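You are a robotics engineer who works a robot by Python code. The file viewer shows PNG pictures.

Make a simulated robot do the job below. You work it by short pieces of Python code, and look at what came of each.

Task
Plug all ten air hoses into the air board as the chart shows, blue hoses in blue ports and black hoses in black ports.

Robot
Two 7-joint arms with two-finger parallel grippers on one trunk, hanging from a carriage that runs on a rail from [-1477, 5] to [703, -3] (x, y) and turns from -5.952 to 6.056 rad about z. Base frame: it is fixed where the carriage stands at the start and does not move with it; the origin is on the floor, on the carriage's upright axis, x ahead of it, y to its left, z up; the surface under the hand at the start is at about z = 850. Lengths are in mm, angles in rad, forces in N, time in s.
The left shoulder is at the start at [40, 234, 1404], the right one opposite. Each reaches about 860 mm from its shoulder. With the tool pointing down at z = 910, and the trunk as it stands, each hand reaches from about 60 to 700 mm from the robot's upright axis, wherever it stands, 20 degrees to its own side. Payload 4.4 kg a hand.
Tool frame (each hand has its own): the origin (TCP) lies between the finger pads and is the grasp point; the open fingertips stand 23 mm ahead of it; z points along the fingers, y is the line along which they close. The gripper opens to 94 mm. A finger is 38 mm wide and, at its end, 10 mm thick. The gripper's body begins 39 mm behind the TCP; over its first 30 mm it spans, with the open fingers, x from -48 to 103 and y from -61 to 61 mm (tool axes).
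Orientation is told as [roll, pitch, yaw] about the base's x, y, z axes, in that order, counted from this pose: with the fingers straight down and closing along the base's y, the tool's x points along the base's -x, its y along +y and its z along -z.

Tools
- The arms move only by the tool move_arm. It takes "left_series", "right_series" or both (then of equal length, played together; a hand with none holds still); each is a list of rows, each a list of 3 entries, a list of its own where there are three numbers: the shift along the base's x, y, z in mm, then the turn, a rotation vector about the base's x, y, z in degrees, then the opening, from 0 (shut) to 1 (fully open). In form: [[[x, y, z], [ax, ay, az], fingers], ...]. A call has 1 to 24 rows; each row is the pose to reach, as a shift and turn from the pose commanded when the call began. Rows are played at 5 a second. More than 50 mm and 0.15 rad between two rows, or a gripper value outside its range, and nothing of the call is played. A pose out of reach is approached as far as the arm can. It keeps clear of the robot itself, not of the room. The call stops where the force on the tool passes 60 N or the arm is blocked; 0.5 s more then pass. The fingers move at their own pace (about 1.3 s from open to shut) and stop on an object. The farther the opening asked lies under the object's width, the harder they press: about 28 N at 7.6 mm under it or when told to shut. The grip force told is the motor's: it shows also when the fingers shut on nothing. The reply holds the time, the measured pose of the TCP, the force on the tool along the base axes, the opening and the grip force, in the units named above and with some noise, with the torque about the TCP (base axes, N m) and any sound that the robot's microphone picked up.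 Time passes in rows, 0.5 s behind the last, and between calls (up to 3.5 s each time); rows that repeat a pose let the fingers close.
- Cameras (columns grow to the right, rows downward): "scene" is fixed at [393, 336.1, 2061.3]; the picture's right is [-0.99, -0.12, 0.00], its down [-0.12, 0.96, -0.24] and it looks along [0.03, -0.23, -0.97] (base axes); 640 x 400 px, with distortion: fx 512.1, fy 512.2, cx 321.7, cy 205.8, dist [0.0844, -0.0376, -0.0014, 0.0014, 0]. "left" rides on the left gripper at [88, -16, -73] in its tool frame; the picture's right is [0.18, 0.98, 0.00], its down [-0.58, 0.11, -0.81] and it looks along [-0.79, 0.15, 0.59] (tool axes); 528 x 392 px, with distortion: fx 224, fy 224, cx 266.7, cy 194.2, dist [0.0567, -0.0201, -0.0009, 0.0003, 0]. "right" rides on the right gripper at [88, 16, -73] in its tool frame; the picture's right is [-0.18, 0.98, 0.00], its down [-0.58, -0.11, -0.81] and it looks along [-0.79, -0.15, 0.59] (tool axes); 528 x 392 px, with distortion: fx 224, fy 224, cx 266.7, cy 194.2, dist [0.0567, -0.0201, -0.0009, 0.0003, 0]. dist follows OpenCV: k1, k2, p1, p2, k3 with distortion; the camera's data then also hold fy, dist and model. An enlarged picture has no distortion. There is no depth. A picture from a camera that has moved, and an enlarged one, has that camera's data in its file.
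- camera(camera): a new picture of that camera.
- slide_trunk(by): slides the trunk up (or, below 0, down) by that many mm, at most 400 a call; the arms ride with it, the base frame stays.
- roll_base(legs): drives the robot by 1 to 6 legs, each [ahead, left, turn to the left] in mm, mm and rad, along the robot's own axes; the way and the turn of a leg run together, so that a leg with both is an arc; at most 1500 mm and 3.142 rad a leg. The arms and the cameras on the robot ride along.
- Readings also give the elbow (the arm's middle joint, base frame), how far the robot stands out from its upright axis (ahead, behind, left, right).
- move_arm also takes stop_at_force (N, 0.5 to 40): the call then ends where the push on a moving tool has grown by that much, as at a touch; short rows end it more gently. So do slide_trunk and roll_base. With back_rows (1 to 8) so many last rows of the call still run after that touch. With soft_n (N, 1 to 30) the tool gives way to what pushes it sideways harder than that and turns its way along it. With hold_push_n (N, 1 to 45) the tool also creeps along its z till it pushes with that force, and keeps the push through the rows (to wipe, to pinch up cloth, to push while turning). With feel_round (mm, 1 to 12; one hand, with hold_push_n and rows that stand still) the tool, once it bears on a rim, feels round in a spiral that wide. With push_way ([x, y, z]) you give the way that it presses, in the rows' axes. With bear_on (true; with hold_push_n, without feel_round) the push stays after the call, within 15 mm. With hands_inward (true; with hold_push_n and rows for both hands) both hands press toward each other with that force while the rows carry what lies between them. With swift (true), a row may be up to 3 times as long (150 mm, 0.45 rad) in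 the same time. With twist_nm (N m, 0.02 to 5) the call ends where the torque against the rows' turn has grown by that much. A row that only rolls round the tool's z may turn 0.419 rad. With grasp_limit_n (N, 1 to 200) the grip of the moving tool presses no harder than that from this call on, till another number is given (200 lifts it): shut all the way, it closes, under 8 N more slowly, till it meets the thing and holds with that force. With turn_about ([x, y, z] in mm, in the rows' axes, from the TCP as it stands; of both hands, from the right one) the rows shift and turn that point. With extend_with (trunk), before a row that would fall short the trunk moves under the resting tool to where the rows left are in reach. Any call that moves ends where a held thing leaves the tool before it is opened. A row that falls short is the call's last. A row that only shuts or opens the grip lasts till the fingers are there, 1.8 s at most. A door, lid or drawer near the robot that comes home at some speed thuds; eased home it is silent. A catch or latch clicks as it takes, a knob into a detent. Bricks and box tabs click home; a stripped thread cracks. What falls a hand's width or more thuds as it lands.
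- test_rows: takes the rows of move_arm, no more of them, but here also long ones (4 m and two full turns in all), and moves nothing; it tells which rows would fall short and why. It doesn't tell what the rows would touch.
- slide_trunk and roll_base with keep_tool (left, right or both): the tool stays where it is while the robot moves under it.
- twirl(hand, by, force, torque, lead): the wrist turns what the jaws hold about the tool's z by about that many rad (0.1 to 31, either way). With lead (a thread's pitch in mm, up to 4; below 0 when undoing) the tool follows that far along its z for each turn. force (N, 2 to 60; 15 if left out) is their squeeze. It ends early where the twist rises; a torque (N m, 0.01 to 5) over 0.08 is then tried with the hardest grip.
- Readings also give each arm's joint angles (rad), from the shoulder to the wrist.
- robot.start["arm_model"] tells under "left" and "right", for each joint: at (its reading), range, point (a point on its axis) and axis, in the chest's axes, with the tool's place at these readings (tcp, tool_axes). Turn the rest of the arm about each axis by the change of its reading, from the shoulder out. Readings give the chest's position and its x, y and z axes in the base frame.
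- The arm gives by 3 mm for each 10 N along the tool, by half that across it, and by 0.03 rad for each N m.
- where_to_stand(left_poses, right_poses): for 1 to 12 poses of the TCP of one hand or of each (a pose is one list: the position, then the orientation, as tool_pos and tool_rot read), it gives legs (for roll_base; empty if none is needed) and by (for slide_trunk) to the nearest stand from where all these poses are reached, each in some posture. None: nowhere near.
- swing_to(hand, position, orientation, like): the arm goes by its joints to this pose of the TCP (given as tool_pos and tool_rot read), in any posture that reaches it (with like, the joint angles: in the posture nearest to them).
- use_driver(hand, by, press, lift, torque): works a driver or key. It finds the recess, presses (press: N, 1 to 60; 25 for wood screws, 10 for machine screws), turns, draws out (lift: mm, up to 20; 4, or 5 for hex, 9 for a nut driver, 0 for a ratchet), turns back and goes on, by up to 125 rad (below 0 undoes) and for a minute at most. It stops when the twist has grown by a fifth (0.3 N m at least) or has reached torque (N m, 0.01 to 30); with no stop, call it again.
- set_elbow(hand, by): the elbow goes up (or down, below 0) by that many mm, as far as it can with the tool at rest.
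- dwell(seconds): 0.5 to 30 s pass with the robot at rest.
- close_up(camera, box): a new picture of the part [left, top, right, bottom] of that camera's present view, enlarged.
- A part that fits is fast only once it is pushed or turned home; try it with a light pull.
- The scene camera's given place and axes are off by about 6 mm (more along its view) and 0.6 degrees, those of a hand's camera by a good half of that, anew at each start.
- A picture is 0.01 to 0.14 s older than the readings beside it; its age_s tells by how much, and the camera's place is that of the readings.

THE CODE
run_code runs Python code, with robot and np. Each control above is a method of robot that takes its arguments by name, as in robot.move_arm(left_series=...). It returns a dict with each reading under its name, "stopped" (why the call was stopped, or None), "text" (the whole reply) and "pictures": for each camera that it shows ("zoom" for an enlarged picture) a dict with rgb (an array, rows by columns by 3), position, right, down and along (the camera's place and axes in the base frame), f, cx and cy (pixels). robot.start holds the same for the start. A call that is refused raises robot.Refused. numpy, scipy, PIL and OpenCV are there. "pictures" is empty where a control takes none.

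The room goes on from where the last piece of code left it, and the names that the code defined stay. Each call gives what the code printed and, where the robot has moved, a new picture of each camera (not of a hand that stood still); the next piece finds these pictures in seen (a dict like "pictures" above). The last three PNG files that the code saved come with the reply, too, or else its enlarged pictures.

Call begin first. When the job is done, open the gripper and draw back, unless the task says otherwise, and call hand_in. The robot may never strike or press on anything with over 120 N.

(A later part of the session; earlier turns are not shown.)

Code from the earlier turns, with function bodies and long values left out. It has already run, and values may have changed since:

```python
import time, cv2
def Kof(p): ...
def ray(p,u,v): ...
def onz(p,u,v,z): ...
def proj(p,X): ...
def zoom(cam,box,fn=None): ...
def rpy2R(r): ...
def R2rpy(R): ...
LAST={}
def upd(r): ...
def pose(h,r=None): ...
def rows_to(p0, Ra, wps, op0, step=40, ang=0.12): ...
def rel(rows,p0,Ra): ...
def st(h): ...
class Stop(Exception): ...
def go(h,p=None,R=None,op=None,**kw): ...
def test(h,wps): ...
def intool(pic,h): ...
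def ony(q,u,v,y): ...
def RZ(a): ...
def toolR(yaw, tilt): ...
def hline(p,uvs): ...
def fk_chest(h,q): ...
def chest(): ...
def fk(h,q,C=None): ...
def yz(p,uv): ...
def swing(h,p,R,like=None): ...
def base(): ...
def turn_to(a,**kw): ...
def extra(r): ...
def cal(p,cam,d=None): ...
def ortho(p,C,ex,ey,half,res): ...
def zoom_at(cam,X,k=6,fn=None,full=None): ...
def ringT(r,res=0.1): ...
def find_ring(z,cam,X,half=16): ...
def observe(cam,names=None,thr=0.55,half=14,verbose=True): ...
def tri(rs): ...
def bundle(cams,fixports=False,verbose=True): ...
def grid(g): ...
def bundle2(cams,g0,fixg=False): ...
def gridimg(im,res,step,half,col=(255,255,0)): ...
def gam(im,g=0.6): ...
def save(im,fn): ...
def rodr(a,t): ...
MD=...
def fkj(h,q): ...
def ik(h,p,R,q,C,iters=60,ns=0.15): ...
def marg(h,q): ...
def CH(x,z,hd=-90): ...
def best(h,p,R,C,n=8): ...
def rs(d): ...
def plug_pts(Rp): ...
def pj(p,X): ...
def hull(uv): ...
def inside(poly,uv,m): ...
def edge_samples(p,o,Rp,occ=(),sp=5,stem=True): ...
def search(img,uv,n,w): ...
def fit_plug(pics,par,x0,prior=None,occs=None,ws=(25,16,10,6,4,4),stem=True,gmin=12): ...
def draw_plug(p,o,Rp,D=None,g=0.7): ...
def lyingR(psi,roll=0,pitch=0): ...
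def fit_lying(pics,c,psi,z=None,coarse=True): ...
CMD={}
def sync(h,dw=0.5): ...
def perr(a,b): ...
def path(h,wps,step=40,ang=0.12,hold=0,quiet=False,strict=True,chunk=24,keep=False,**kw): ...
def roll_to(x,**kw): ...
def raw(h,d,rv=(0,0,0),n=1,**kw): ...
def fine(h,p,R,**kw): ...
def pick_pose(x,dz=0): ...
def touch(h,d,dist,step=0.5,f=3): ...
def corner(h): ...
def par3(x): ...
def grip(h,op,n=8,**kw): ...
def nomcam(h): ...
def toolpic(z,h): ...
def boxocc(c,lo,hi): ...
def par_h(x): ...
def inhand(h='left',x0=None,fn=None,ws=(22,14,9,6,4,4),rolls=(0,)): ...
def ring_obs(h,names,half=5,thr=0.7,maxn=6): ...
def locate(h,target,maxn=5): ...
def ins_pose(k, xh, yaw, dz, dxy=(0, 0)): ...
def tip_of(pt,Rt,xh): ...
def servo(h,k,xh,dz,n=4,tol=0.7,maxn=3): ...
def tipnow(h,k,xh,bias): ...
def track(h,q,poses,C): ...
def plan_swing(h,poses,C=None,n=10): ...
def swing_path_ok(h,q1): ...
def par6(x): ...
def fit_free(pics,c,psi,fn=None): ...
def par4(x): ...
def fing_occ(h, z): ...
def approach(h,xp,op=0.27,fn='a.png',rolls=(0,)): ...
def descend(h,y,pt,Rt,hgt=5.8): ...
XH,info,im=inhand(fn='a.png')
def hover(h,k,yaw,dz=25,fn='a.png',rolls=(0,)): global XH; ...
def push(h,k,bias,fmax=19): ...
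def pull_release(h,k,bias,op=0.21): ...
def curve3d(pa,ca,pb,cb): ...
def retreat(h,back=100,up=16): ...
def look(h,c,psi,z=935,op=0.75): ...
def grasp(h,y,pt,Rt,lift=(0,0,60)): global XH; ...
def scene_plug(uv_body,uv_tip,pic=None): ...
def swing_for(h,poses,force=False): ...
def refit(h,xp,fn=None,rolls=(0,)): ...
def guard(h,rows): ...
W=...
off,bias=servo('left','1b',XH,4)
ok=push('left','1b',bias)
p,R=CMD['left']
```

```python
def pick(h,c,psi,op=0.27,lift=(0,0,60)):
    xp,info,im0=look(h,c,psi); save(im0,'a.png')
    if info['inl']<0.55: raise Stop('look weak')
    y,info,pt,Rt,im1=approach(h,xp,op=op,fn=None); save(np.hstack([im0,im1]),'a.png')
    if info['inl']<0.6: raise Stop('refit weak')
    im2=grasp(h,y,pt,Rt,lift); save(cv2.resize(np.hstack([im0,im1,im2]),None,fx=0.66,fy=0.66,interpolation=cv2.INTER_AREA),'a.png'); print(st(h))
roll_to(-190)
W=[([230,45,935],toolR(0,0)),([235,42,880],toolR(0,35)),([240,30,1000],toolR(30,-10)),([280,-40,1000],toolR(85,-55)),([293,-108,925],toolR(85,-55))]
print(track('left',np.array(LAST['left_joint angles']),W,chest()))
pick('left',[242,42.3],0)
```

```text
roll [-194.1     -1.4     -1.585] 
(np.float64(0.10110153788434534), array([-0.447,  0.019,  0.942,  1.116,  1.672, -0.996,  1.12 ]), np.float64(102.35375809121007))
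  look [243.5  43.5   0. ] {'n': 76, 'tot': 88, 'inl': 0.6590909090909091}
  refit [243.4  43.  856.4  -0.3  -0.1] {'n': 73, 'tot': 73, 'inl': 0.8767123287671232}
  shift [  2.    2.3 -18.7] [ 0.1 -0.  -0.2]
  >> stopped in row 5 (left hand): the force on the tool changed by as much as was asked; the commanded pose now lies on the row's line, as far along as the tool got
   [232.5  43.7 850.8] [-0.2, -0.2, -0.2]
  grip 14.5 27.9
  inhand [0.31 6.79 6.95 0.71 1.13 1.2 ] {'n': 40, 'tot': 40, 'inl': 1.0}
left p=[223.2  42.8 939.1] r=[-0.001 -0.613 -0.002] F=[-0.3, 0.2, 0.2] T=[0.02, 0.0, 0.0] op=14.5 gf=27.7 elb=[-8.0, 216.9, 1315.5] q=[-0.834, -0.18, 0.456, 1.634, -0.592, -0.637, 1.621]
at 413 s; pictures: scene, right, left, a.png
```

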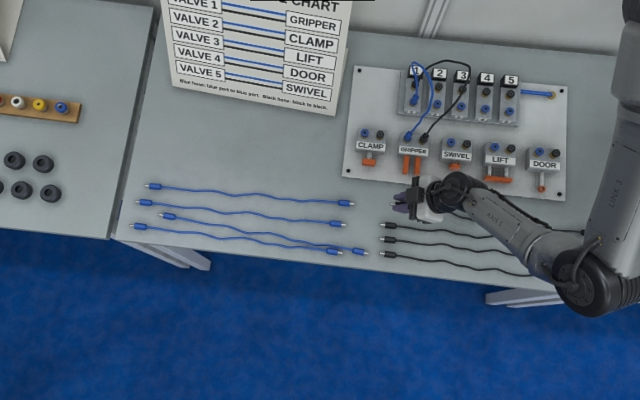

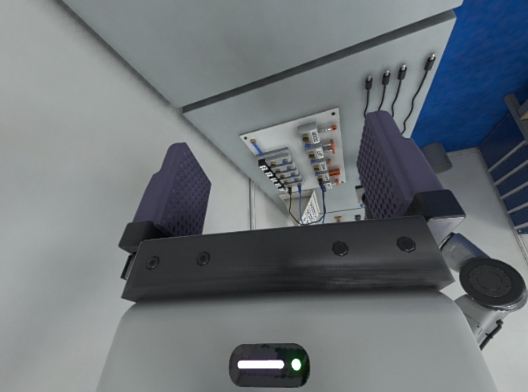

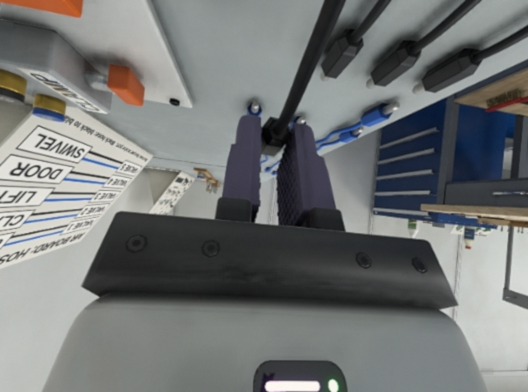

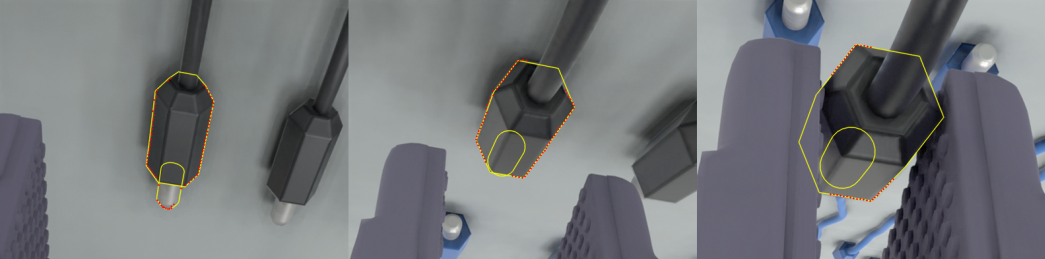

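```python
def inhand(h='left',x0=None,fn=None,ws=(22,14,9,6,4,4),rolls=(0,)):
    z=toolpic(zoom(h,[230,105,318,171]),h); op=LAST[h+'_opening']/2-0.6; c=z['position']
    occ=[[boxocc(c,[-21,op,-30],[20.5,op+16,23]),boxocc(c,[-21,-op-16,-30],[20.5,-op,23])]]
    sp=2.0 if x0 is None else 0.8
    x0=np.array([0.3,6.7,7,0,0.3,0]) if x0 is None else x0; out=[]
    for ro in rolls:
        xs=np.array(x0,float); xs[5]+=ro
        pr=lambda y:np.r_[(y[0]-0.3)/0.5,(y[1]-x0[1])/2,(y[2]-x0[2])/1.0,(y[3]-x0[3])/sp,(y[4]-0.3)/0.5,(y[5]-xs[5])/30]
        x,info,D=fit_plug([z],par_h,xs,prior=pr,occs=occ,ws=ws,stem=False,gmin=8); out.append((info['inl'],x,info,D))
    _,x,info,D=max(out,key=lambda o:o[0])
    im=draw_plug(z,*par_h(x),D[0],0.6)
    if fn: save(im,fn)
    print('  inhand',x.round(2),info); return x,info,im
def plug_in(k,yaw,back=90,dz=25,do_hover=True):
    global bias
    if do_hover: hover('left',k,yaw,dz)
    off,bias=servo('left',k,XH,4)
    if not push('left',k,bias): raise Stop('no snap')
    pull_release('left',k,bias)
    if back: retreat('left',back)
W=[([240,30,990],toolR(25,0),None),([270,-10,1000],toolR(55,-35),None),(ins_pose('Ck',XH,78,55)[0]+[5,25,0],toolR(78,-55),None)]
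for w in W: path('left',[w],step=20,ang=0.08,chunk=8,hold=1)
print(st('left'))
plug_in('Ck',78); print(st('left'))
zoom('scene',[340,90,580,240],'c.png');
```

```text
left p=[303.3 -84.7 988.7] r=[0.001 0.963 1.36 ] F=[-0.6, -0.2, 0.5] T=[0.03, -0.03, 0.02] op=14.5 gf=27.9 elb=[96.8, 167.9, 1277.9] q=[-0.661, 0.084, 0.805, 1.356, 1.784, -0.997, 1.236]
  inhand [ 0.22  6.83  7.15 -0.12  0.47  1.23] {'n': 40, 'tot': 42, 'inl': 0.9523809523809523}
  locate ['Cb', '2b', 'Sb'] d [-0.  -0.3 -0.3] [-0.04 -0.02  0.01] res 0.01
  tip off [-1.13  0.53 22.84] lean [-0.2  0. ]
  locate ['Cb', 'Sb'] d [-0.6 -1.7 -0.6] [-0.03 -0.01 -0.03] res 0.01
  tip off [-0.88 -0.46  4.76] lean [-0.3 -0. ]
  locate ['Cb', 'Sb'] d [-0.   0.4  0.2] [0.01 0.01 0.01] res 0.0
  tip off [ 0.5  -0.1   4.58] lean [-0.2 -0. ]
  push -0.6:1 -1.6:3 -2.4:3 -4.7:3 -4.8:3 -5.8:6 -5.9:10 -8.7:11 -10.3:11 <heard: snap> -11.5:11 -11.5:17 -11.5:20 | end [  1.5   0.  -11.5] [-3.9  0.2 20.5]
  pull [  1.5   0.  -11.5] -> [  1.5   0.1 -11.6] [1.5, -1.4, -4.5]
left p=[314.4 -20.3 938.1] r=[-0.012  0.966  1.352] F=[-0.5, 0.0, -0.3] T=[0.03, 0.0, 0.02] op=19.6 gf=0.0 elb=[120.7, 145.9, 1266.2] q=[-0.595, 0.133, 0.885, 0.988, 1.881, -1.14, 0.934]
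at 447 s; pictures: scene, left, a.png, c.png
```

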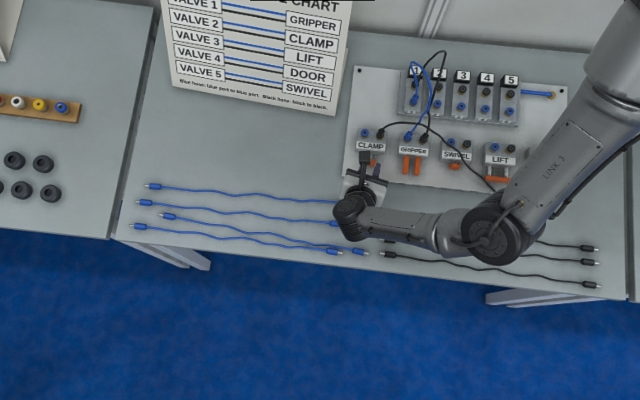

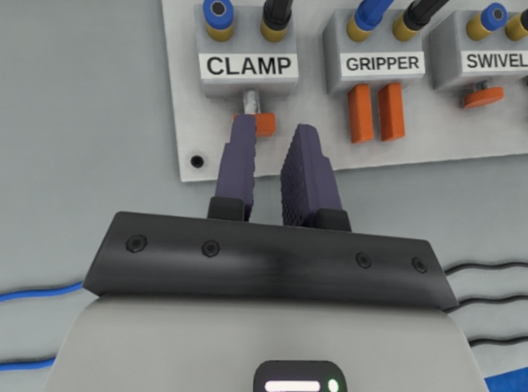

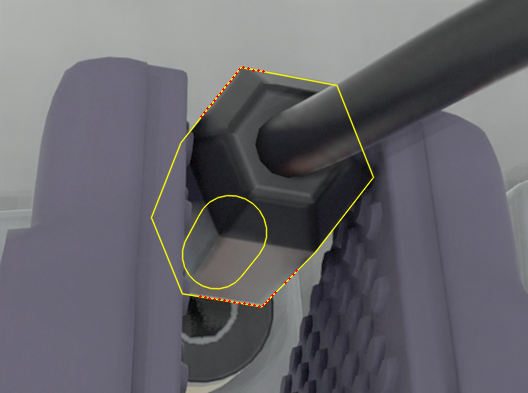

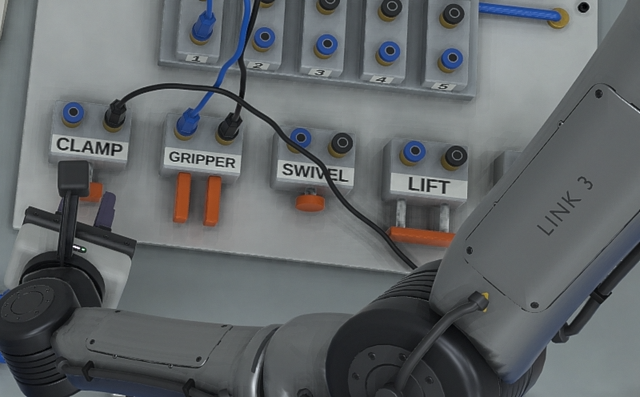

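```python
p,R=CMD['left']; go('left',[320,40,1010],toolR(70,-45),step=20,chunk=8); go('left',[300,80,1090],toolR(30,-10),op=0.75,step=25,chunk=8,hold=1); print(st('left'))
zs=cal(zoom('scene',[440,150,620,290],'c.png'),'scene')
```

```text
left p=[ 296.2   81.8 1088.4] r=[-0.003  0.179  0.524] F=[0.9, 0.9, 0.2] T=[-0.01, -0.02, -0.01] op=70.0 gf=0.1 elb=[68.6, 263.0, 1367.9] q=[-1.009, -0.009, 0.93, 1.911, 0.96, -1.333, 1.14]
at 451 s; pictures: scene, left, c.png
```

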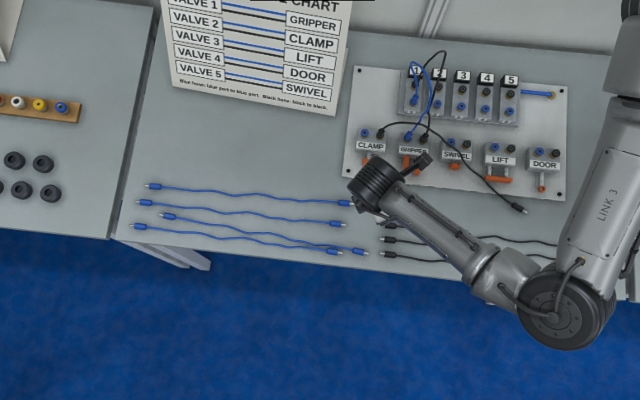

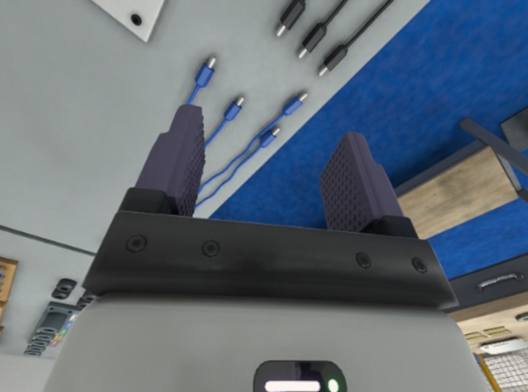

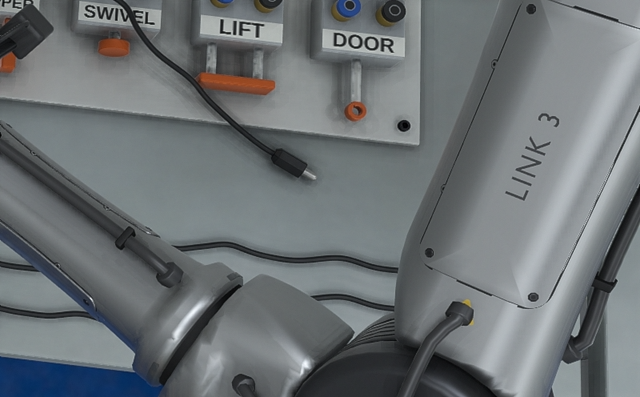

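```python
c,psi=scene_plug((289,162),(315,177),zoom('scene',[440,150,620,290])); print(c,psi)
roll_to(-380)
W=[([80,80,1080],toolR(psi,0)),([c[0]+10,c[1],935],toolR(psi,0)),([c[0]+5,c[1],880],toolR(psi,35)),([20,-30,1020],toolR(165,0)),([60,-170,1060],toolR(180,-45)),([138,-270,925],toolR(175,-55))]
swing_for('left',W)
pick('left',c,psi)
```

```text
[-55.766  -0.035] 154.71045898802342
  roll [-375.       2.      -1.583] 
  swing margin 0.29 [-0.34  1.46 -1.58  2.03 -0.6  -0.65  0.06] -> [ 0.17  0.74 -1.2   1.14 -0.04 -1.35 -0.54] min y [-147.  -45.  -21. -129.] min z 1000.0 x -46.0 170.0 BAD
  swing margin 0.02 [-1.14  0.02  0.7   2.03  0.71 -1.12 -2.69] -> [-0.17  0.36 -0.14  1.14 -0.69 -1.15 -1.08] min y [ 80.  37. 265.  80.] min z 1080.0 x 19.0 186.0 
Traceback (most recent call last):
  File "code61", line 5, in <module>
    swing_for('left',W)
    ~~~~~~~~~^^^^^^^^^^
  File "code53", line 10, in swing_for
    raise Stop('swing unsafe')
Stop: swing unsafe
at 453 s; pictures: scene, right, left, 838_zoom.png
```

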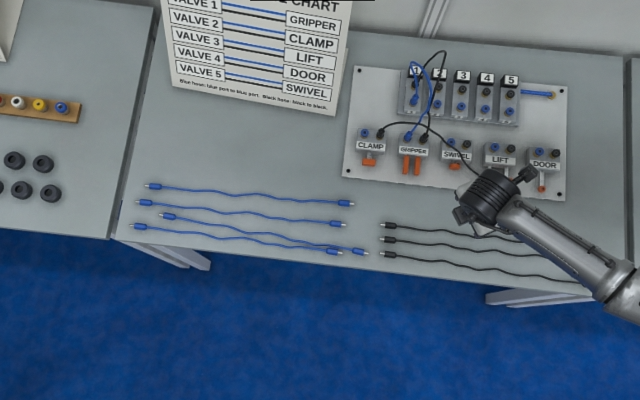

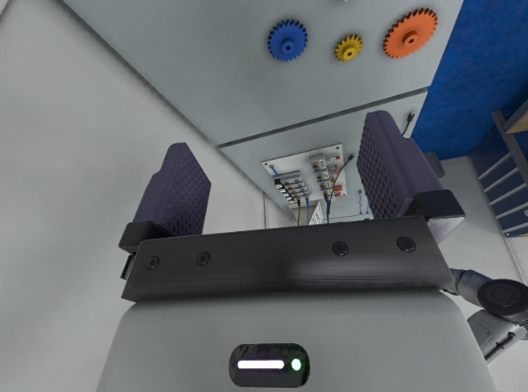

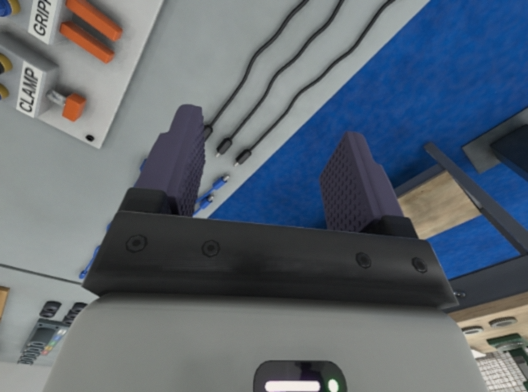

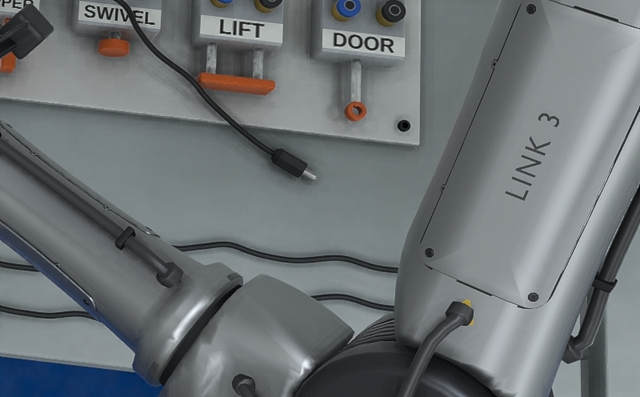

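```python
def seg_pts(h,q0,q1):
    P=[]
    for t in np.linspace(0,1,10):
        p,R,pts=fk(h,q0+(q1-q0)*t); P.append(np.r_[p,p+R@[100,0,-80],pts[3],pts[5]])
    return np.array(P).reshape(-1,4,3)
def swing_for(h,poses,nseg=4):
    out=plan_swing(h,poses); q0=np.array(LAST[h+'_joint angles']); p0=pose(h)[0]; C=chest()
    for m,q,q2,ey in out[:5]:
        if m<0.1: continue
        qs=[q0]; ps=[]; ok=True
        for i in range(1,nseg+1):
            t=i/nseg; qt=q0+(q-q0)*t; p=p0+(np.array(poses[0][0])-p0)*t; _,Rt,_=fk(h,qt)
            if i<nseg:
                R=toolR(np.degrees(np.arctan2(-Rt[0,1],Rt[1,1])),0); qi,e,_=ik(h,p,R,qt,C,iters=25,ns=0.05)
                if e>3e-3: ok=False
            else: R=poses[0][1]; qi=q
            qs.append(qi); ps.append((p,R))
        P=np.concatenate([seg_pts(h,a,b) for a,b in zip(qs,qs[1:])]); T=P[:,[0,1,3]].reshape(-1,3)
        bad=(not ok) or ((T[:,1]<-50)&(T[:,2]<1190)).any() or P[:,:,1].min()<-250 or T[:,2].min()<980
        print('  swing margin',round(m,2),q.round(2),'->',q2.round(2),'min y',P[:,:,1].min(0).round(),'min z',P[:,:2,2].min().round(),'BAD' if bad else '')
        if not bad:
            for (p,R),qi in zip(ps,qs[1:]):
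                swing(h,p,R,qi)
                if np.abs(np.array(LAST[h+'_joint angles'])-qi).max()>0.4: CMD.clear(); print(st(h),qi); raise Stop('other posture')
            CMD.clear(); print('  ',st(h)); return
    raise Stop('swing unsafe')
W[0]=([100,90,1070],toolR(psi,0))
swing_for('left',W)
pick('left',c,psi)
```

```text
swing margin 0.29 [-0.35  1.45 -1.59  1.95 -0.68 -0.6   0.16] -> [ 0.18  0.75 -1.2   1.14 -0.04 -1.35 -0.54] min y [-273. -196.  -19. -124.] min z 1051.0 BAD
Traceback (most recent call last):
  File "code62", line 29, in <module>
    swing_for('left',W)
    ~~~~~~~~~^^^^^^^^^^
  File "code62", line 27, in swing_for
    raise Stop('swing unsafe')
Stop: swing unsafe
at 453 s; pictures: none, as the robot has not moved
```

```python
def yaw_of(h): R=pose(h)[1]; return np.degrees(np.arctan2(-R[0,1],R[1,1]))
def unwind(h,p,y0,y1):
    n=int(np.ceil(abs(y1-y0)/60)); p0=CMD[h][0] if h in CMD else pose(h)[0]
    wps=[(p0+(np.array(p)-p0)*min(1,2*i/n),toolR(y0+(y1-y0)*i/n,0),None) for i in range(1,n+1)]
    path(h,wps,step=25,ang=0.11,chunk=8,hold=1); print(st(h))
unwind('left',[60,50,1070],30,psi-360)
print(track('left',np.array(LAST['left_joint angles']),W[1:],chest()))
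```

```text
left p=[  59.1   51.1 1070.6] r=[-0.004  0.001  2.704] F=[0.5, 0.8, 0.3] T=[0.0, -0.01, 0.02] op=70.0 gf=0.0 elb=[-114.5, 279.2, 1390.0] q=[-1.093, 0.028, 0.628, 2.059, 0.62, -1.147, -2.587]
(np.float64(0.05892000000000008), array([-0.167,  0.383, -0.174,  1.132, -0.671, -1.155, -1.065]), np.float64(-13.72151892693321))
at 464 s; pictures: scene, left
```

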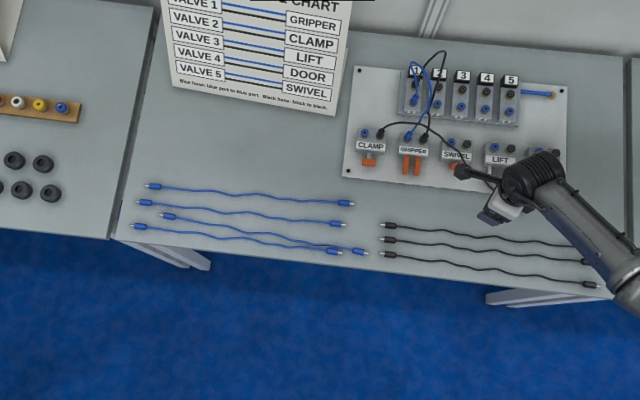

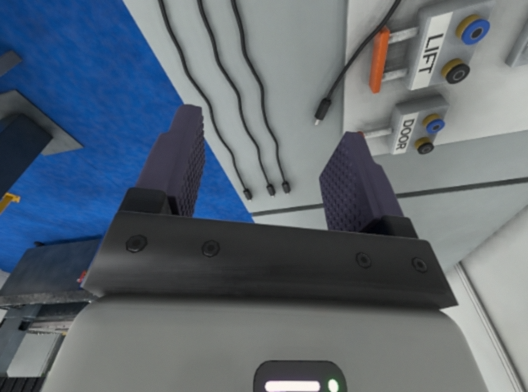

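```python
def self_motion(h,p,R,q,C,sgn,n=120):
    out=[]; prev=None; rg=MD[h][5]
    for i in range(n):
        J=fkj(h,q)[3]; v=np.linalg.svd(J)[2][-1]
        if prev is None: v=v*np.sign(v[2])*sgn
        elif v@prev<0: v=-v
        prev=v; q2,e,pts=ik(h,p,R,q+0.1*v,C,iters=3,ns=0)
        if e>5e-3 or marg(h,q2)<0.02 or pts[3][1]<-220: break
        q=q2; out.append(q)
    return out
def swivel_for(h,poses):
    p,R=pose(h); C=chest(); q0=ik(h,p,R,np.array(LAST[h+'_joint angles']),C,iters=4,ns=0)[0]
    m0,_,ey=track(h,q0,poses,C); bst=(m0+0.05-max(0,-200-ey)/100,[])
    for sg in(1,-1):
        Q=self_motion(h,p,R,q0,C,sg,70)
        for i in range(4,len(Q),5):
            m,q2,ey=track(h,Q[i],poses,C); sc=min(m,0.5)-max(0,-200-ey)/100-0.002*i
            if sc>bst[0]: bst=(sc,Q[:i+1])
    Q=bst[1]; print('  swivel',round(m0,2),'->',round(bst[0],2),len(Q))
    if Q:
        for i in list(range(6,len(Q)-2,7))+[len(Q)-1]:
            swing(h,p,R,Q[i])
            if np.abs(np.array(LAST[h+'_joint angles'])-Q[i]).max()>0.4: CMD.clear(); print(st(h),Q[i]); raise Stop('other posture')
        CMD.clear(); print('  ',st(h))
go('left',[10,30,1020],toolR(psi,0),hold=2)
swivel_for('left',W[1:])
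pick('left',c,psi)
```

```text
swivel 0.11 -> 0.16 0
  look [-55.9   1.7 154.1] {'n': 82, 'tot': 89, 'inl': 0.7528089887640449}
  refit [-55.    1.2 856.7 153.9  -0.3] {'n': 72, 'tot': 72, 'inl': 0.9305555555555556}
  shift [ -2.6  -3.3 -19.1] [ 0.2  0.  -0.3]
   [-46.5  -4.5 851.4] [-0.3, -0.1, -0.2]
  grip 14.4 27.8
  inhand [0.29 6.62 6.8  0.75 1.34 1.11] {'n': 40, 'tot': 40, 'inl': 1.0}
left p=[-39.   -9.8 939.4] r=[ 0.002 -0.612  2.683] F=[0.7, -0.3, -0.4] T=[-0.04, 0.04, -0.02] op=14.4 gf=28.3 elb=[-87.0, 166.0, 1276.3] q=[-0.675, 0.11, 0.415, 1.55, 0.747, -1.508, -2.639]
at 478 s; pictures: scene, left, a.png
```

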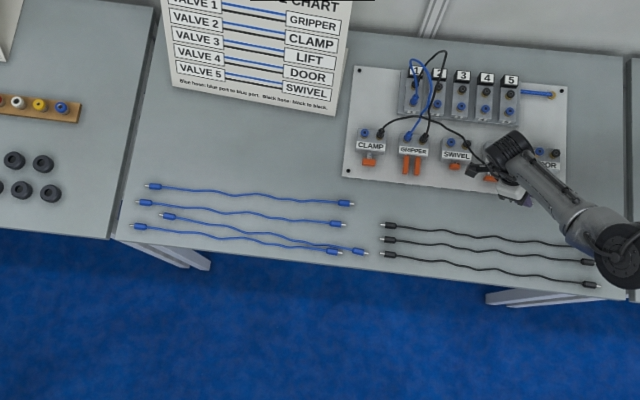

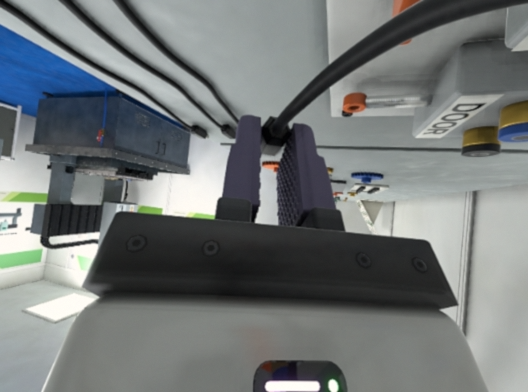

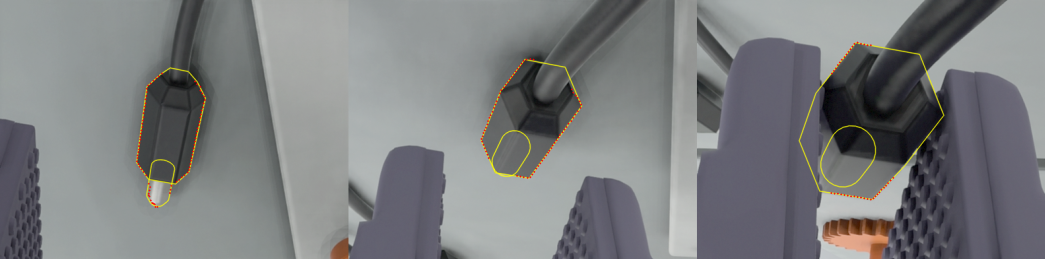

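```python
W=[([0,-10,1030],toolR(162,10),None),([60,-20,1110],toolR(175,-25),None),([95,-90,1150],toolR(178,-45),None),([100,-190,1150],toolR(178,-52),None),([100,-262,1110],toolR(178,-55),None)]
print(track('left',np.array(LAST['left_joint angles']),[w[:2] for w in W],chest()))
print(test('left',[(w[0],w[1],0) for w in W]))
for w in W[:3]: path('left',[w],step=20,ang=0.08,chunk=8,hold=1); print(st('left'))
zoom('scene',[340,0,580,190],'c.png');
```

```text
(np.float64(0.1238523722110223), array([-0.368,  0.128,  0.225,  1.931, -0.751, -1.43 , -1.699]), np.float64(63.95090197561449))
every row is in reach
left p=[   2.3  -10.1 1030.6] r=[ 0.002 -0.167  2.826] F=[-0.4, -0.1, 0.2] T=[-0.03, 0.0, 0.01] op=14.4 gf=27.9 elb=[-137.7, 231.7, 1323.7] q=[-0.878, -0.035, 0.564, 2.014, 0.541, -1.368, -2.457]
left p=[  59.8  -20.4 1109.1] r=[-0.003  0.436  3.056] F=[0.3, 0.9, 0.3] T=[0.04, 0.05, 0.01] op=14.4 gf=27.6 elb=[-202.0, 237.0, 1337.1] q=[-0.911, -0.208, 0.637, 2.267, 0.021, -1.145, -2.168]
left p=[  96.7  -87.9 1148.8] r=[0.007 0.784 3.107] F=[0.8, -0.1, 0.2] T=[0.0, 0.01, 0.01] op=14.4 gf=27.7 elb=[-181.6, 195.0, 1295.9] q=[-0.763, -0.152, 0.555, 2.302, -0.431, -1.194, -1.969]
at 484 s; pictures: scene, left, c.png
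```

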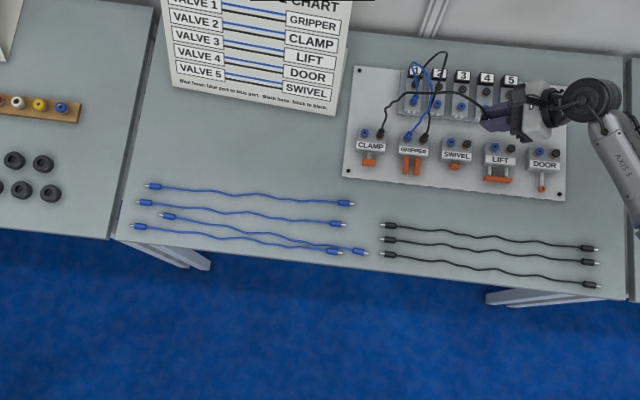

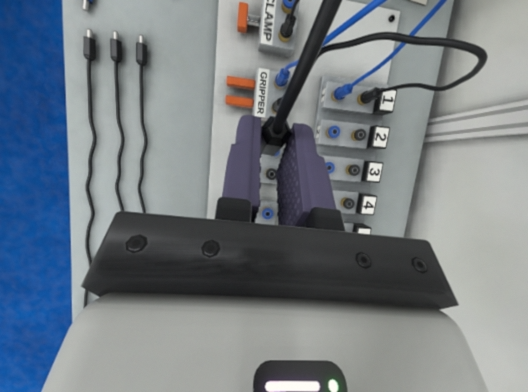

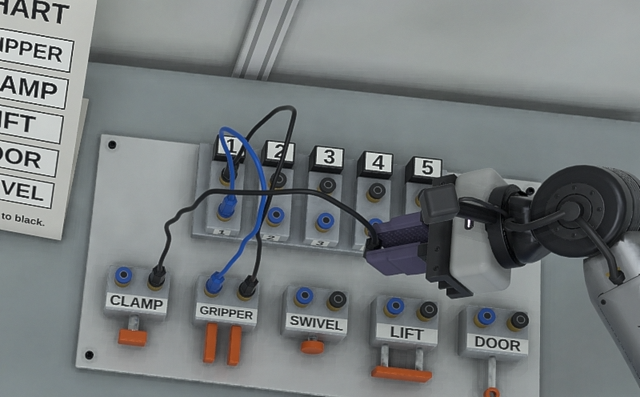

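```python
for w in W[3:]: path('left',[w],step=20,ang=0.08,chunk=8,hold=1,stop_at_force=5); print(st('left'))
p,R=ins_pose('2k',XH,175,60); go('left',p+[-25,0,0],R,step=15,hold=1,stop_at_force=5); print(st('left'))
zoom('scene',[340,0,580,190],'c.png');
```

```text
left p=[ 104.  -187.8 1151.3] r=[-0.001  0.907  3.101] F=[-0.4, 0.2, -0.9] T=[0.02, 0.03, -0.01] op=14.4 gf=28.1 elb=[-166.5, 112.7, 1241.7] q=[-0.496, -0.094, 0.464, 2.182, -0.679, -1.295, -1.969]
left p=[ 104.  -262.1 1111.1] r=[-0.003  0.959  3.102] F=[-0.1, 0.0, -0.2] T=[-0.06, 0.0, 0.0] op=14.4 gf=28.2 elb=[-154.9, 44.4, 1216.4] q=[-0.307, -0.065, 0.398, 1.932, -0.84, -1.262, -1.871]
left p=[ 115.9 -267.6  992.6] r=[-0.041  0.947  3.02 ] F=[-0.4, 0.5, -1.0] T=[0.01, -0.01, 0.0] op=14.4 gf=28.6 elb=[-129.8, 20.7, 1215.9] q=[-0.243, -0.002, 0.375, 1.501, -0.922, -1.037, -1.611]
at 498 s; pictures: scene, left, c.png
```

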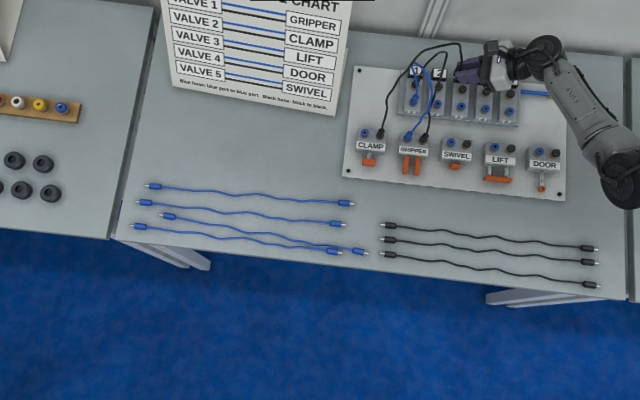

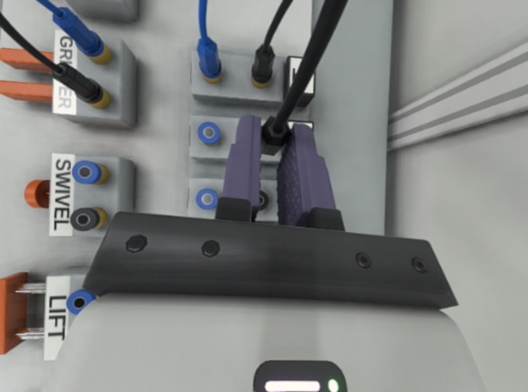

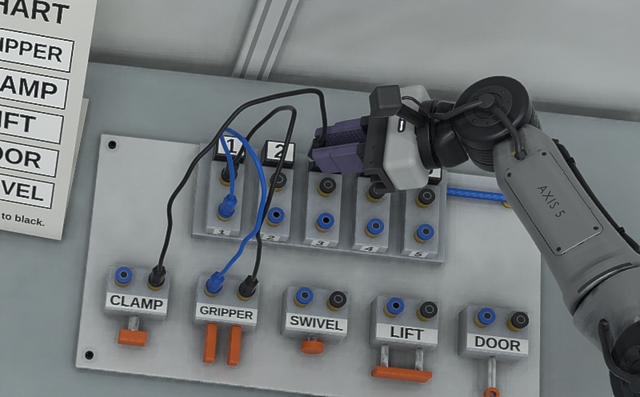

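```python
plug_in('2k',174,back=110); print(st('left'))
zoom('scene',[340,0,580,190],'c.png');
```

```text
inhand [ 0.42  6.36  7.92 -0.25  0.7   1.93] {'n': 43, 'tot': 43, 'inl': 0.9302325581395349}
  locate ['Sb'] d [-0.1  0.2  0.1] [0.01 0.   0.  ] res 0.0
  tip off [ 0.27 -0.25 23.48] lean [-0.   0.1]
  locate ['Sb'] d [-0.1 -0.1 -0.1] [-0.  0.  0.] res 0.0
  tip off [-0.35 -0.55  6.79] lean [ 0.1 -0.4]
  locate [] d [0. 0. 0.] [0. 0. 0.] res None
  tip off [-0.41  0.74  2.52] lean [ 0.2 -0.3]
  locate [] d [0. 0. 0.] [0. 0. 0.] res None
  tip off [ 0.61 -0.92  3.71] lean [ 0.2 -0.3]
  push 1.3:-1 -1.3:3 -3.1:4 -4.4:4 -5.6:4 -6.1:7 -8.6:10 -8.7:11 -8.3:10 <heard: snap> -11.4:10 -11.9:14 -11.9:19 -11.9:21 | end [  0.7  -2.1 -11.9] [-2.3  4.4 20.9]
  pull [  0.7  -2.1 -11.9] -> [  0.4  -1.9 -11.9] [1.9, -2.9, -4.7]
left p=[  26.3 -257.6  940.6] r=[-0.023  0.967  3.014] F=[-0.2, 0.3, 0.2] T=[0.0, 0.0, 0.02] op=19.7 gf=0.2 elb=[-177.0, 17.0, 1213.1] q=[-0.234, -0.117, 0.291, 1.335, -1.183, -1.004, -1.34]
at 527 s; pictures: scene, left, a.png, c.png
```

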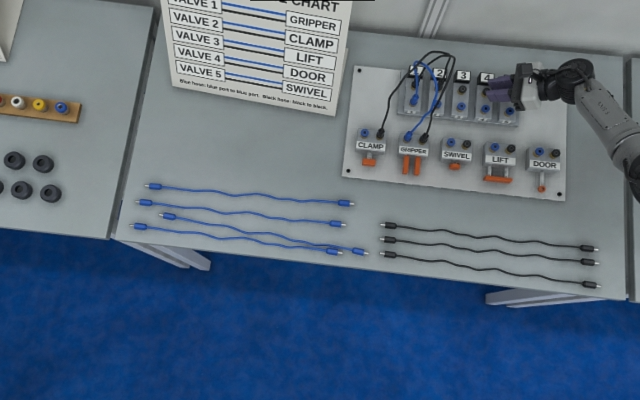

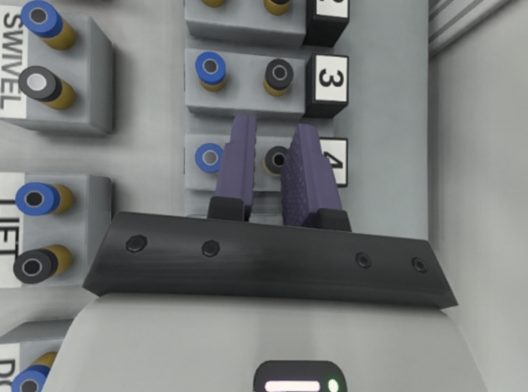

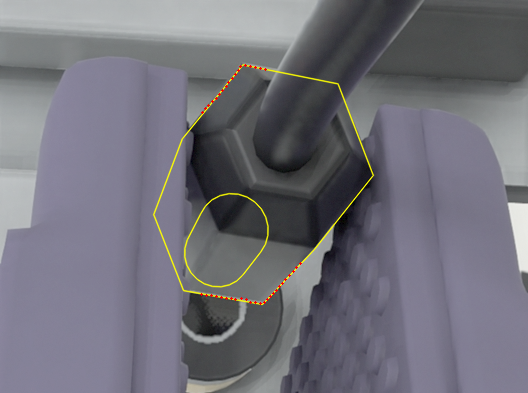

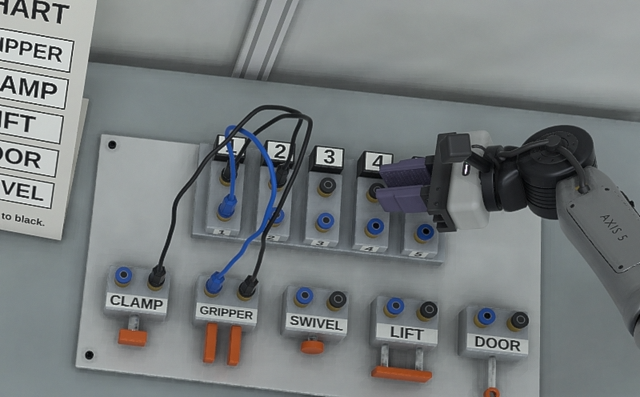

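```python
def find_ring(z,cam,X,half=16):
    q=cal(z,cam); im=ortho(q,X,[1,0,0],[0,1,0],half+7,0.1)[:,:,0].astype('f4'); best=(-1,)
    g=np.arange(-55,56)*0.1; d=np.hypot(*np.meshgrid(g,g))
    for r in (4.2,4.4,4.6):
        ring=np.exp(-((d-r)/0.45)**2)
        for fill in(0,0.5,1.1):
            T=np.where(d<r,ring+(1-ring)*fill,ring).astype('f4'); c=cv2.matchTemplate(im,T,cv2.TM_CCOEFF_NORMED); _,m,_,(i,j)=cv2.minMaxLoc(c)
            if fill: m-=0.05
            if m>best[0]: best=(m,i,j,c,r)
    m,i,j,c,r=best
    if not(0<i<c.shape[1]-1 and 0<j<c.shape[0]-1): return 0,X,r
    di=0.5*(c[j,i-1]-c[j,i+1])/(c[j,i-1]-2*c[j,i]+c[j,i+1]); dj=0.5*(c[j-1,i]-c[j+1,i])/(c[j-1,i]-2*c[j,i]+c[j+1,i])
    return m,np.array(X)+np.array([(i+di-(c.shape[1]-1)/2)*0.1,(j+dj-(c.shape[0]-1)/2)*0.1,0]),r
_=locate('left','4b',6)
path('left',[([-10,-220,1010],toolR(176,-50),None),([0,-80,1060],toolR(180,-25),0.75),([20,50,1050],toolR(180,0),0.75)],step=25,chunk=8,hold=1); print(st('left'))
roll_to(-20)
W=[([372,40,935],toolR(180,0)),([368,37,880],toolR(180,35)),([380,30,1000],toolR(160,10)),([350,-40,1000],toolR(75,-55)),([333,-108,925],toolR(75,-55))]
go('left',[375,45,990],toolR(180,0),hold=2)
swivel_for('left',W)
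```

```text
locate ['4b', '3b', '3k', 'Lb', 'Sk', 'Sb'] d [ 0.4 -0.8  0.9] [ 0.09 -0.08  0.02] res 0.04
left p=[  19.4   51.  1051.3] r=[ 0.002  0.009 -3.139] F=[-0.3, 0.1, 0.0] T=[-0.02, -0.02, 0.0] op=70.3 gf=0.1 elb=[-122.6, 283.0, 1391.5] q=[-1.115, 0.007, 0.501, 2.065, 0.511, -1.059, -2.056]
  roll [-7.7   -0.2   -1.587] 
  swivel 0.01 -> 0.44 30
   left p=[374.7  44.9 989.3] r=[ 0.003 -0.002 -3.14 ] F=[0.2, 0.4, 0.2] T=[0.02, -0.02, 0.02] op=70.3 gf=0.0 elb=[552.2, 55.0, 1425.9] q=[-0.66, 1.121, -0.986, 1.883, -0.192, -0.672, -0.08]
at 542 s; pictures: scene, right, left, 926_zoom.png, 927_zoom.png, 928_zoom.png
```

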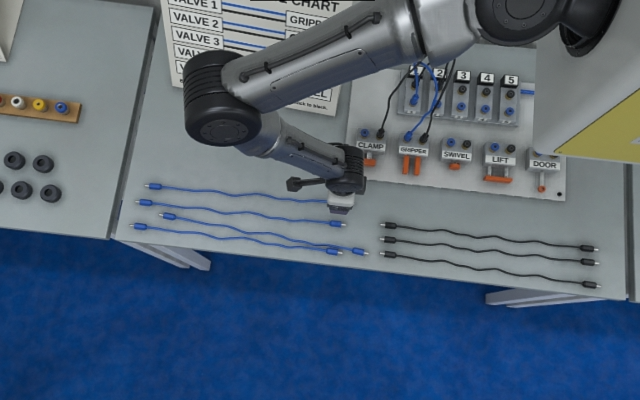

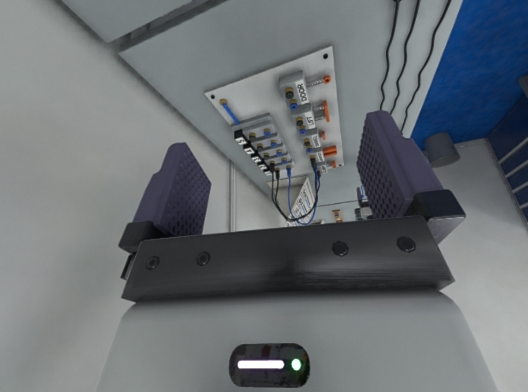

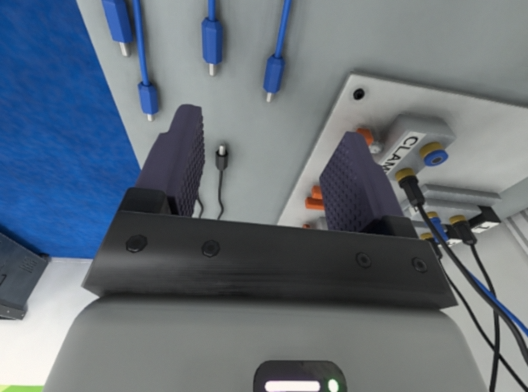

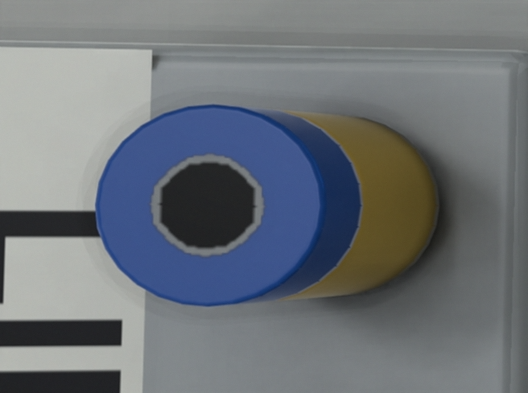

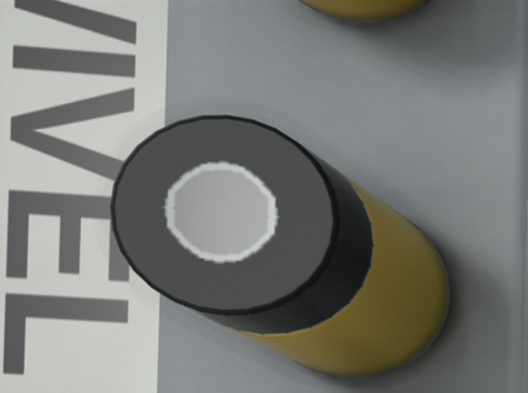

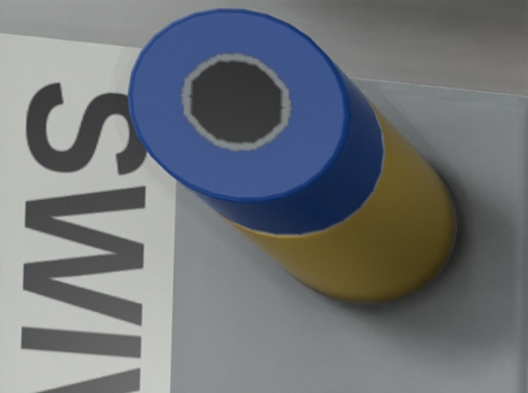

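```python
pick('left',[359.8,37.3],179)
import shutil; shutil.copy('a.png','b.png')
W=[([380,30,995],toolR(155,10),None),([365,0,1005],toolR(110,-35),None),(ins_pose('Cb',XH,76,55)[0]+[8,25,0],toolR(76,-55),None)]
for w in W: path('left',[w],step=20,ang=0.08,chunk=8,hold=1)
print(st('left'))
plug_in('Cb',76); print(st('left'))
```

```text
look [360.5  37.6 181.5] {'n': 85, 'tot': 93, 'inl': 0.7419354838709677}
  refit [357.4  37.9 856.1 181.   -1.8] {'n': 73, 'tot': 73, 'inl': 0.8356164383561644}
  shift [ -1.3  -0.1 -19.8] [ 0.1 -0.1 -0.4]
   [368.1  38.4 851.3] [0.7, 0.7, 0.3]
  grip 14.5 27.8
  inhand [ 0.36  6.19  6.83  0.66  1.04 -0.25] {'n': 42, 'tot': 42, 'inl': 1.0}
left p=[379.6  38.3 940.6] r=[ 0.001 -0.613 -3.125] F=[-1.0, 0.7, -0.5] T=[0.02, 0.0, 0.01] op=14.5 gf=27.6 elb=[543.1, 23.2, 1393.1] q=[-0.4, 1.077, -1.22, 1.419, -0.019, 0.305, -0.143]
left p=[342.7 -85.8 988.2] r=[-0.005  0.958  1.321] F=[-0.2, -0.7, -0.5] T=[0.0, 0.0, 0.0] op=14.5 gf=27.8 elb=[529.5, -1.9, 1366.1] q=[-0.201, 1.025, -1.531, 1.618, -1.489, -1.075, -0.714]
  inhand [ 0.64  5.71  6.01 -3.6  -1.03 -0.98] {'n': 27, 'tot': 46, 'inl': 0.5434782608695652}
  !! in-hand fit weak, kept the old one
  locate ['2b', 'Sb', '3b'] d [ 0.8 -0.2 -0.1] [-0.01  0.02 -0.01] res 0.02
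  tip off [-0.01 -0.18 23.38] lean [-0.1  0.3]
  locate [] d [0. 0. 0.] [0. 0. 0.] res None
  tip off [-0.61  0.28  5.47] lean [-0.1  0.2]
  push -0.6:1 -1.7:3 -0.7:4 -4.1:4 -6.8:8 -6.9:11 -7.3:12 -9.6:9 <heard: snap> -10.1:10 -11.9:10 -11.9:18 -12.0:25 | end [ -0.1  -0.8 -12. ] [-1.1  1.2 25.4]
  pull [ -0.1  -0.8 -12. ] -> [ -0.1  -0.6 -11.8] [1.1, -0.4, -4.4]
left p=[355.8 -21.5 938.2] r=[-0.024  0.945  1.312] F=[0.2, -1.0, 0.1] T=[-0.01, 0.04, 0.0] op=19.5 gf=0.0 elb=[497.6, 25.7, 1328.3] q=[-0.267, 0.88, -1.573, 1.325, -1.574, -1.164, -0.555]
at 591 s; pictures: scene, left, b.png, a.png
```

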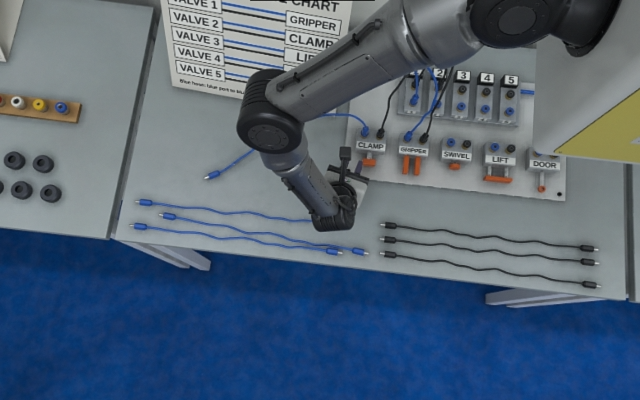

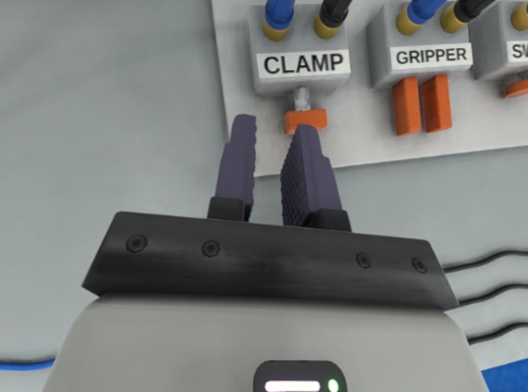

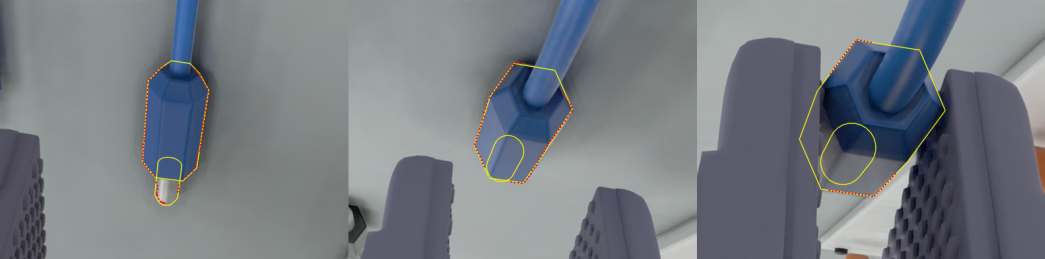

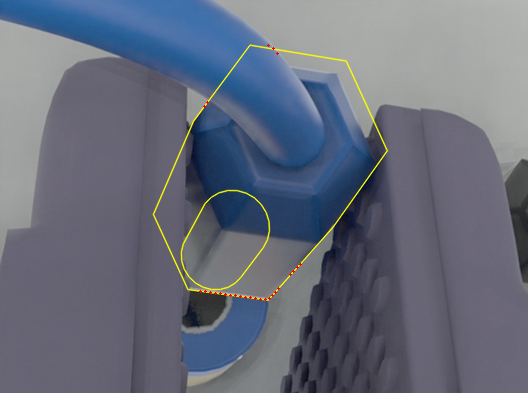

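```python
path('left',[([380,30,1010],toolR(80,-35),None),([420,60,1040],toolR(100,0),0.75)],step=25,chunk=8,hold=1)
c,psi=scene_plug((213,175),(204,179)); print(c,psi)
unwind('left',[450,50,1030],100,360+psi)
r=upd(robot.slide_trunk(by=40)); CMD.clear()
roll_to(200)
q=np.array(LAST['left_joint angles']); z0=LAST['chest position'][2]
S1=[([c[0]-10,c[1],935],toolR(psi,0)),([c[0]-5,c[1],880],toolR(psi,35)),([620,-40,1020],toolR(20,10)),([560,-120,1150],toolR(0,-5)),([520,-190,1180],toolR(-25,-10))]
m,q,ey=track('left',q,S1,CH(200,z0)); print(m,q,ey)
m,q,ey=track('left',q,[([330,-215,1180],toolR(-90,-5))],CH(30,z0)); print(m,q,ey)
m,q,ey=track('left',q,[([150,-215,1180],toolR(-150,-10))],CH(-140,z0)); print(m,q,ey)
m,q,ey=track('left',q,[([150,-215,1180],toolR(-150,-10))],CH(-380,z0)); print(m,q,ey)
m,q,ey=track('left',q,[([90,-220,1150],toolR(-180,-50)),([100,-225,1000],toolR(-185,-55)),([138,-225,925],toolR(-185,-55))],CH(-380,z0)); print(m,q,ey)
```

```text
[685.686   4.584] 32.24782410564963
  >> left hand out of reach, approached as far as the arm can: row 8 (row 8: joint 1, 7 at its end (1 is at the shoulder); short by 2.0 mm and 0.105 rad)
  >> left hand out of reach, approached as far as the arm can: row 1 (row 1: joint 1, 7 at its end (1 is at the shoulder); short by 2.0 mm and 0.052 rad)
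left p=[ 449.1   48.2 1024.2] r=[ 0.004 -0.005  0.302] F=[0.3, -0.8, 0.2] T=[0.01, -0.01, -0.01] op=70.7 gf=0.0 elb=[562.9, 99.4, 1488.9] q=[-1.164, 1.133, -0.365, 1.888, 0.021, -0.492, 3.028]
  roll [209.4    -4.1    -1.578] 
-0.016029999999999767 [-0.596  0.794 -0.085  2.302  0.746 -1.486  1.67 ] 82.54402196952246
0.21146056489683884 [-0.07   1.096 -0.786  2.3    0.706 -1.414  1.005] -48.7261200059737
0.2027089521066694 [ 0.301  1.094 -1.235  2.311  0.643 -1.517  0.18 ] -108.5544154155284
0.2027089521066694 [ 0.222  1.572 -1.206  1.988  0.941 -0.87  -0.314] -108.55441541552835
0.2242116310355935 [ 0.191  0.682 -1.375  0.976 -0.015 -1.252 -0.39 ] -104.90567052536127
at 610 s; pictures: scene, right, left
```

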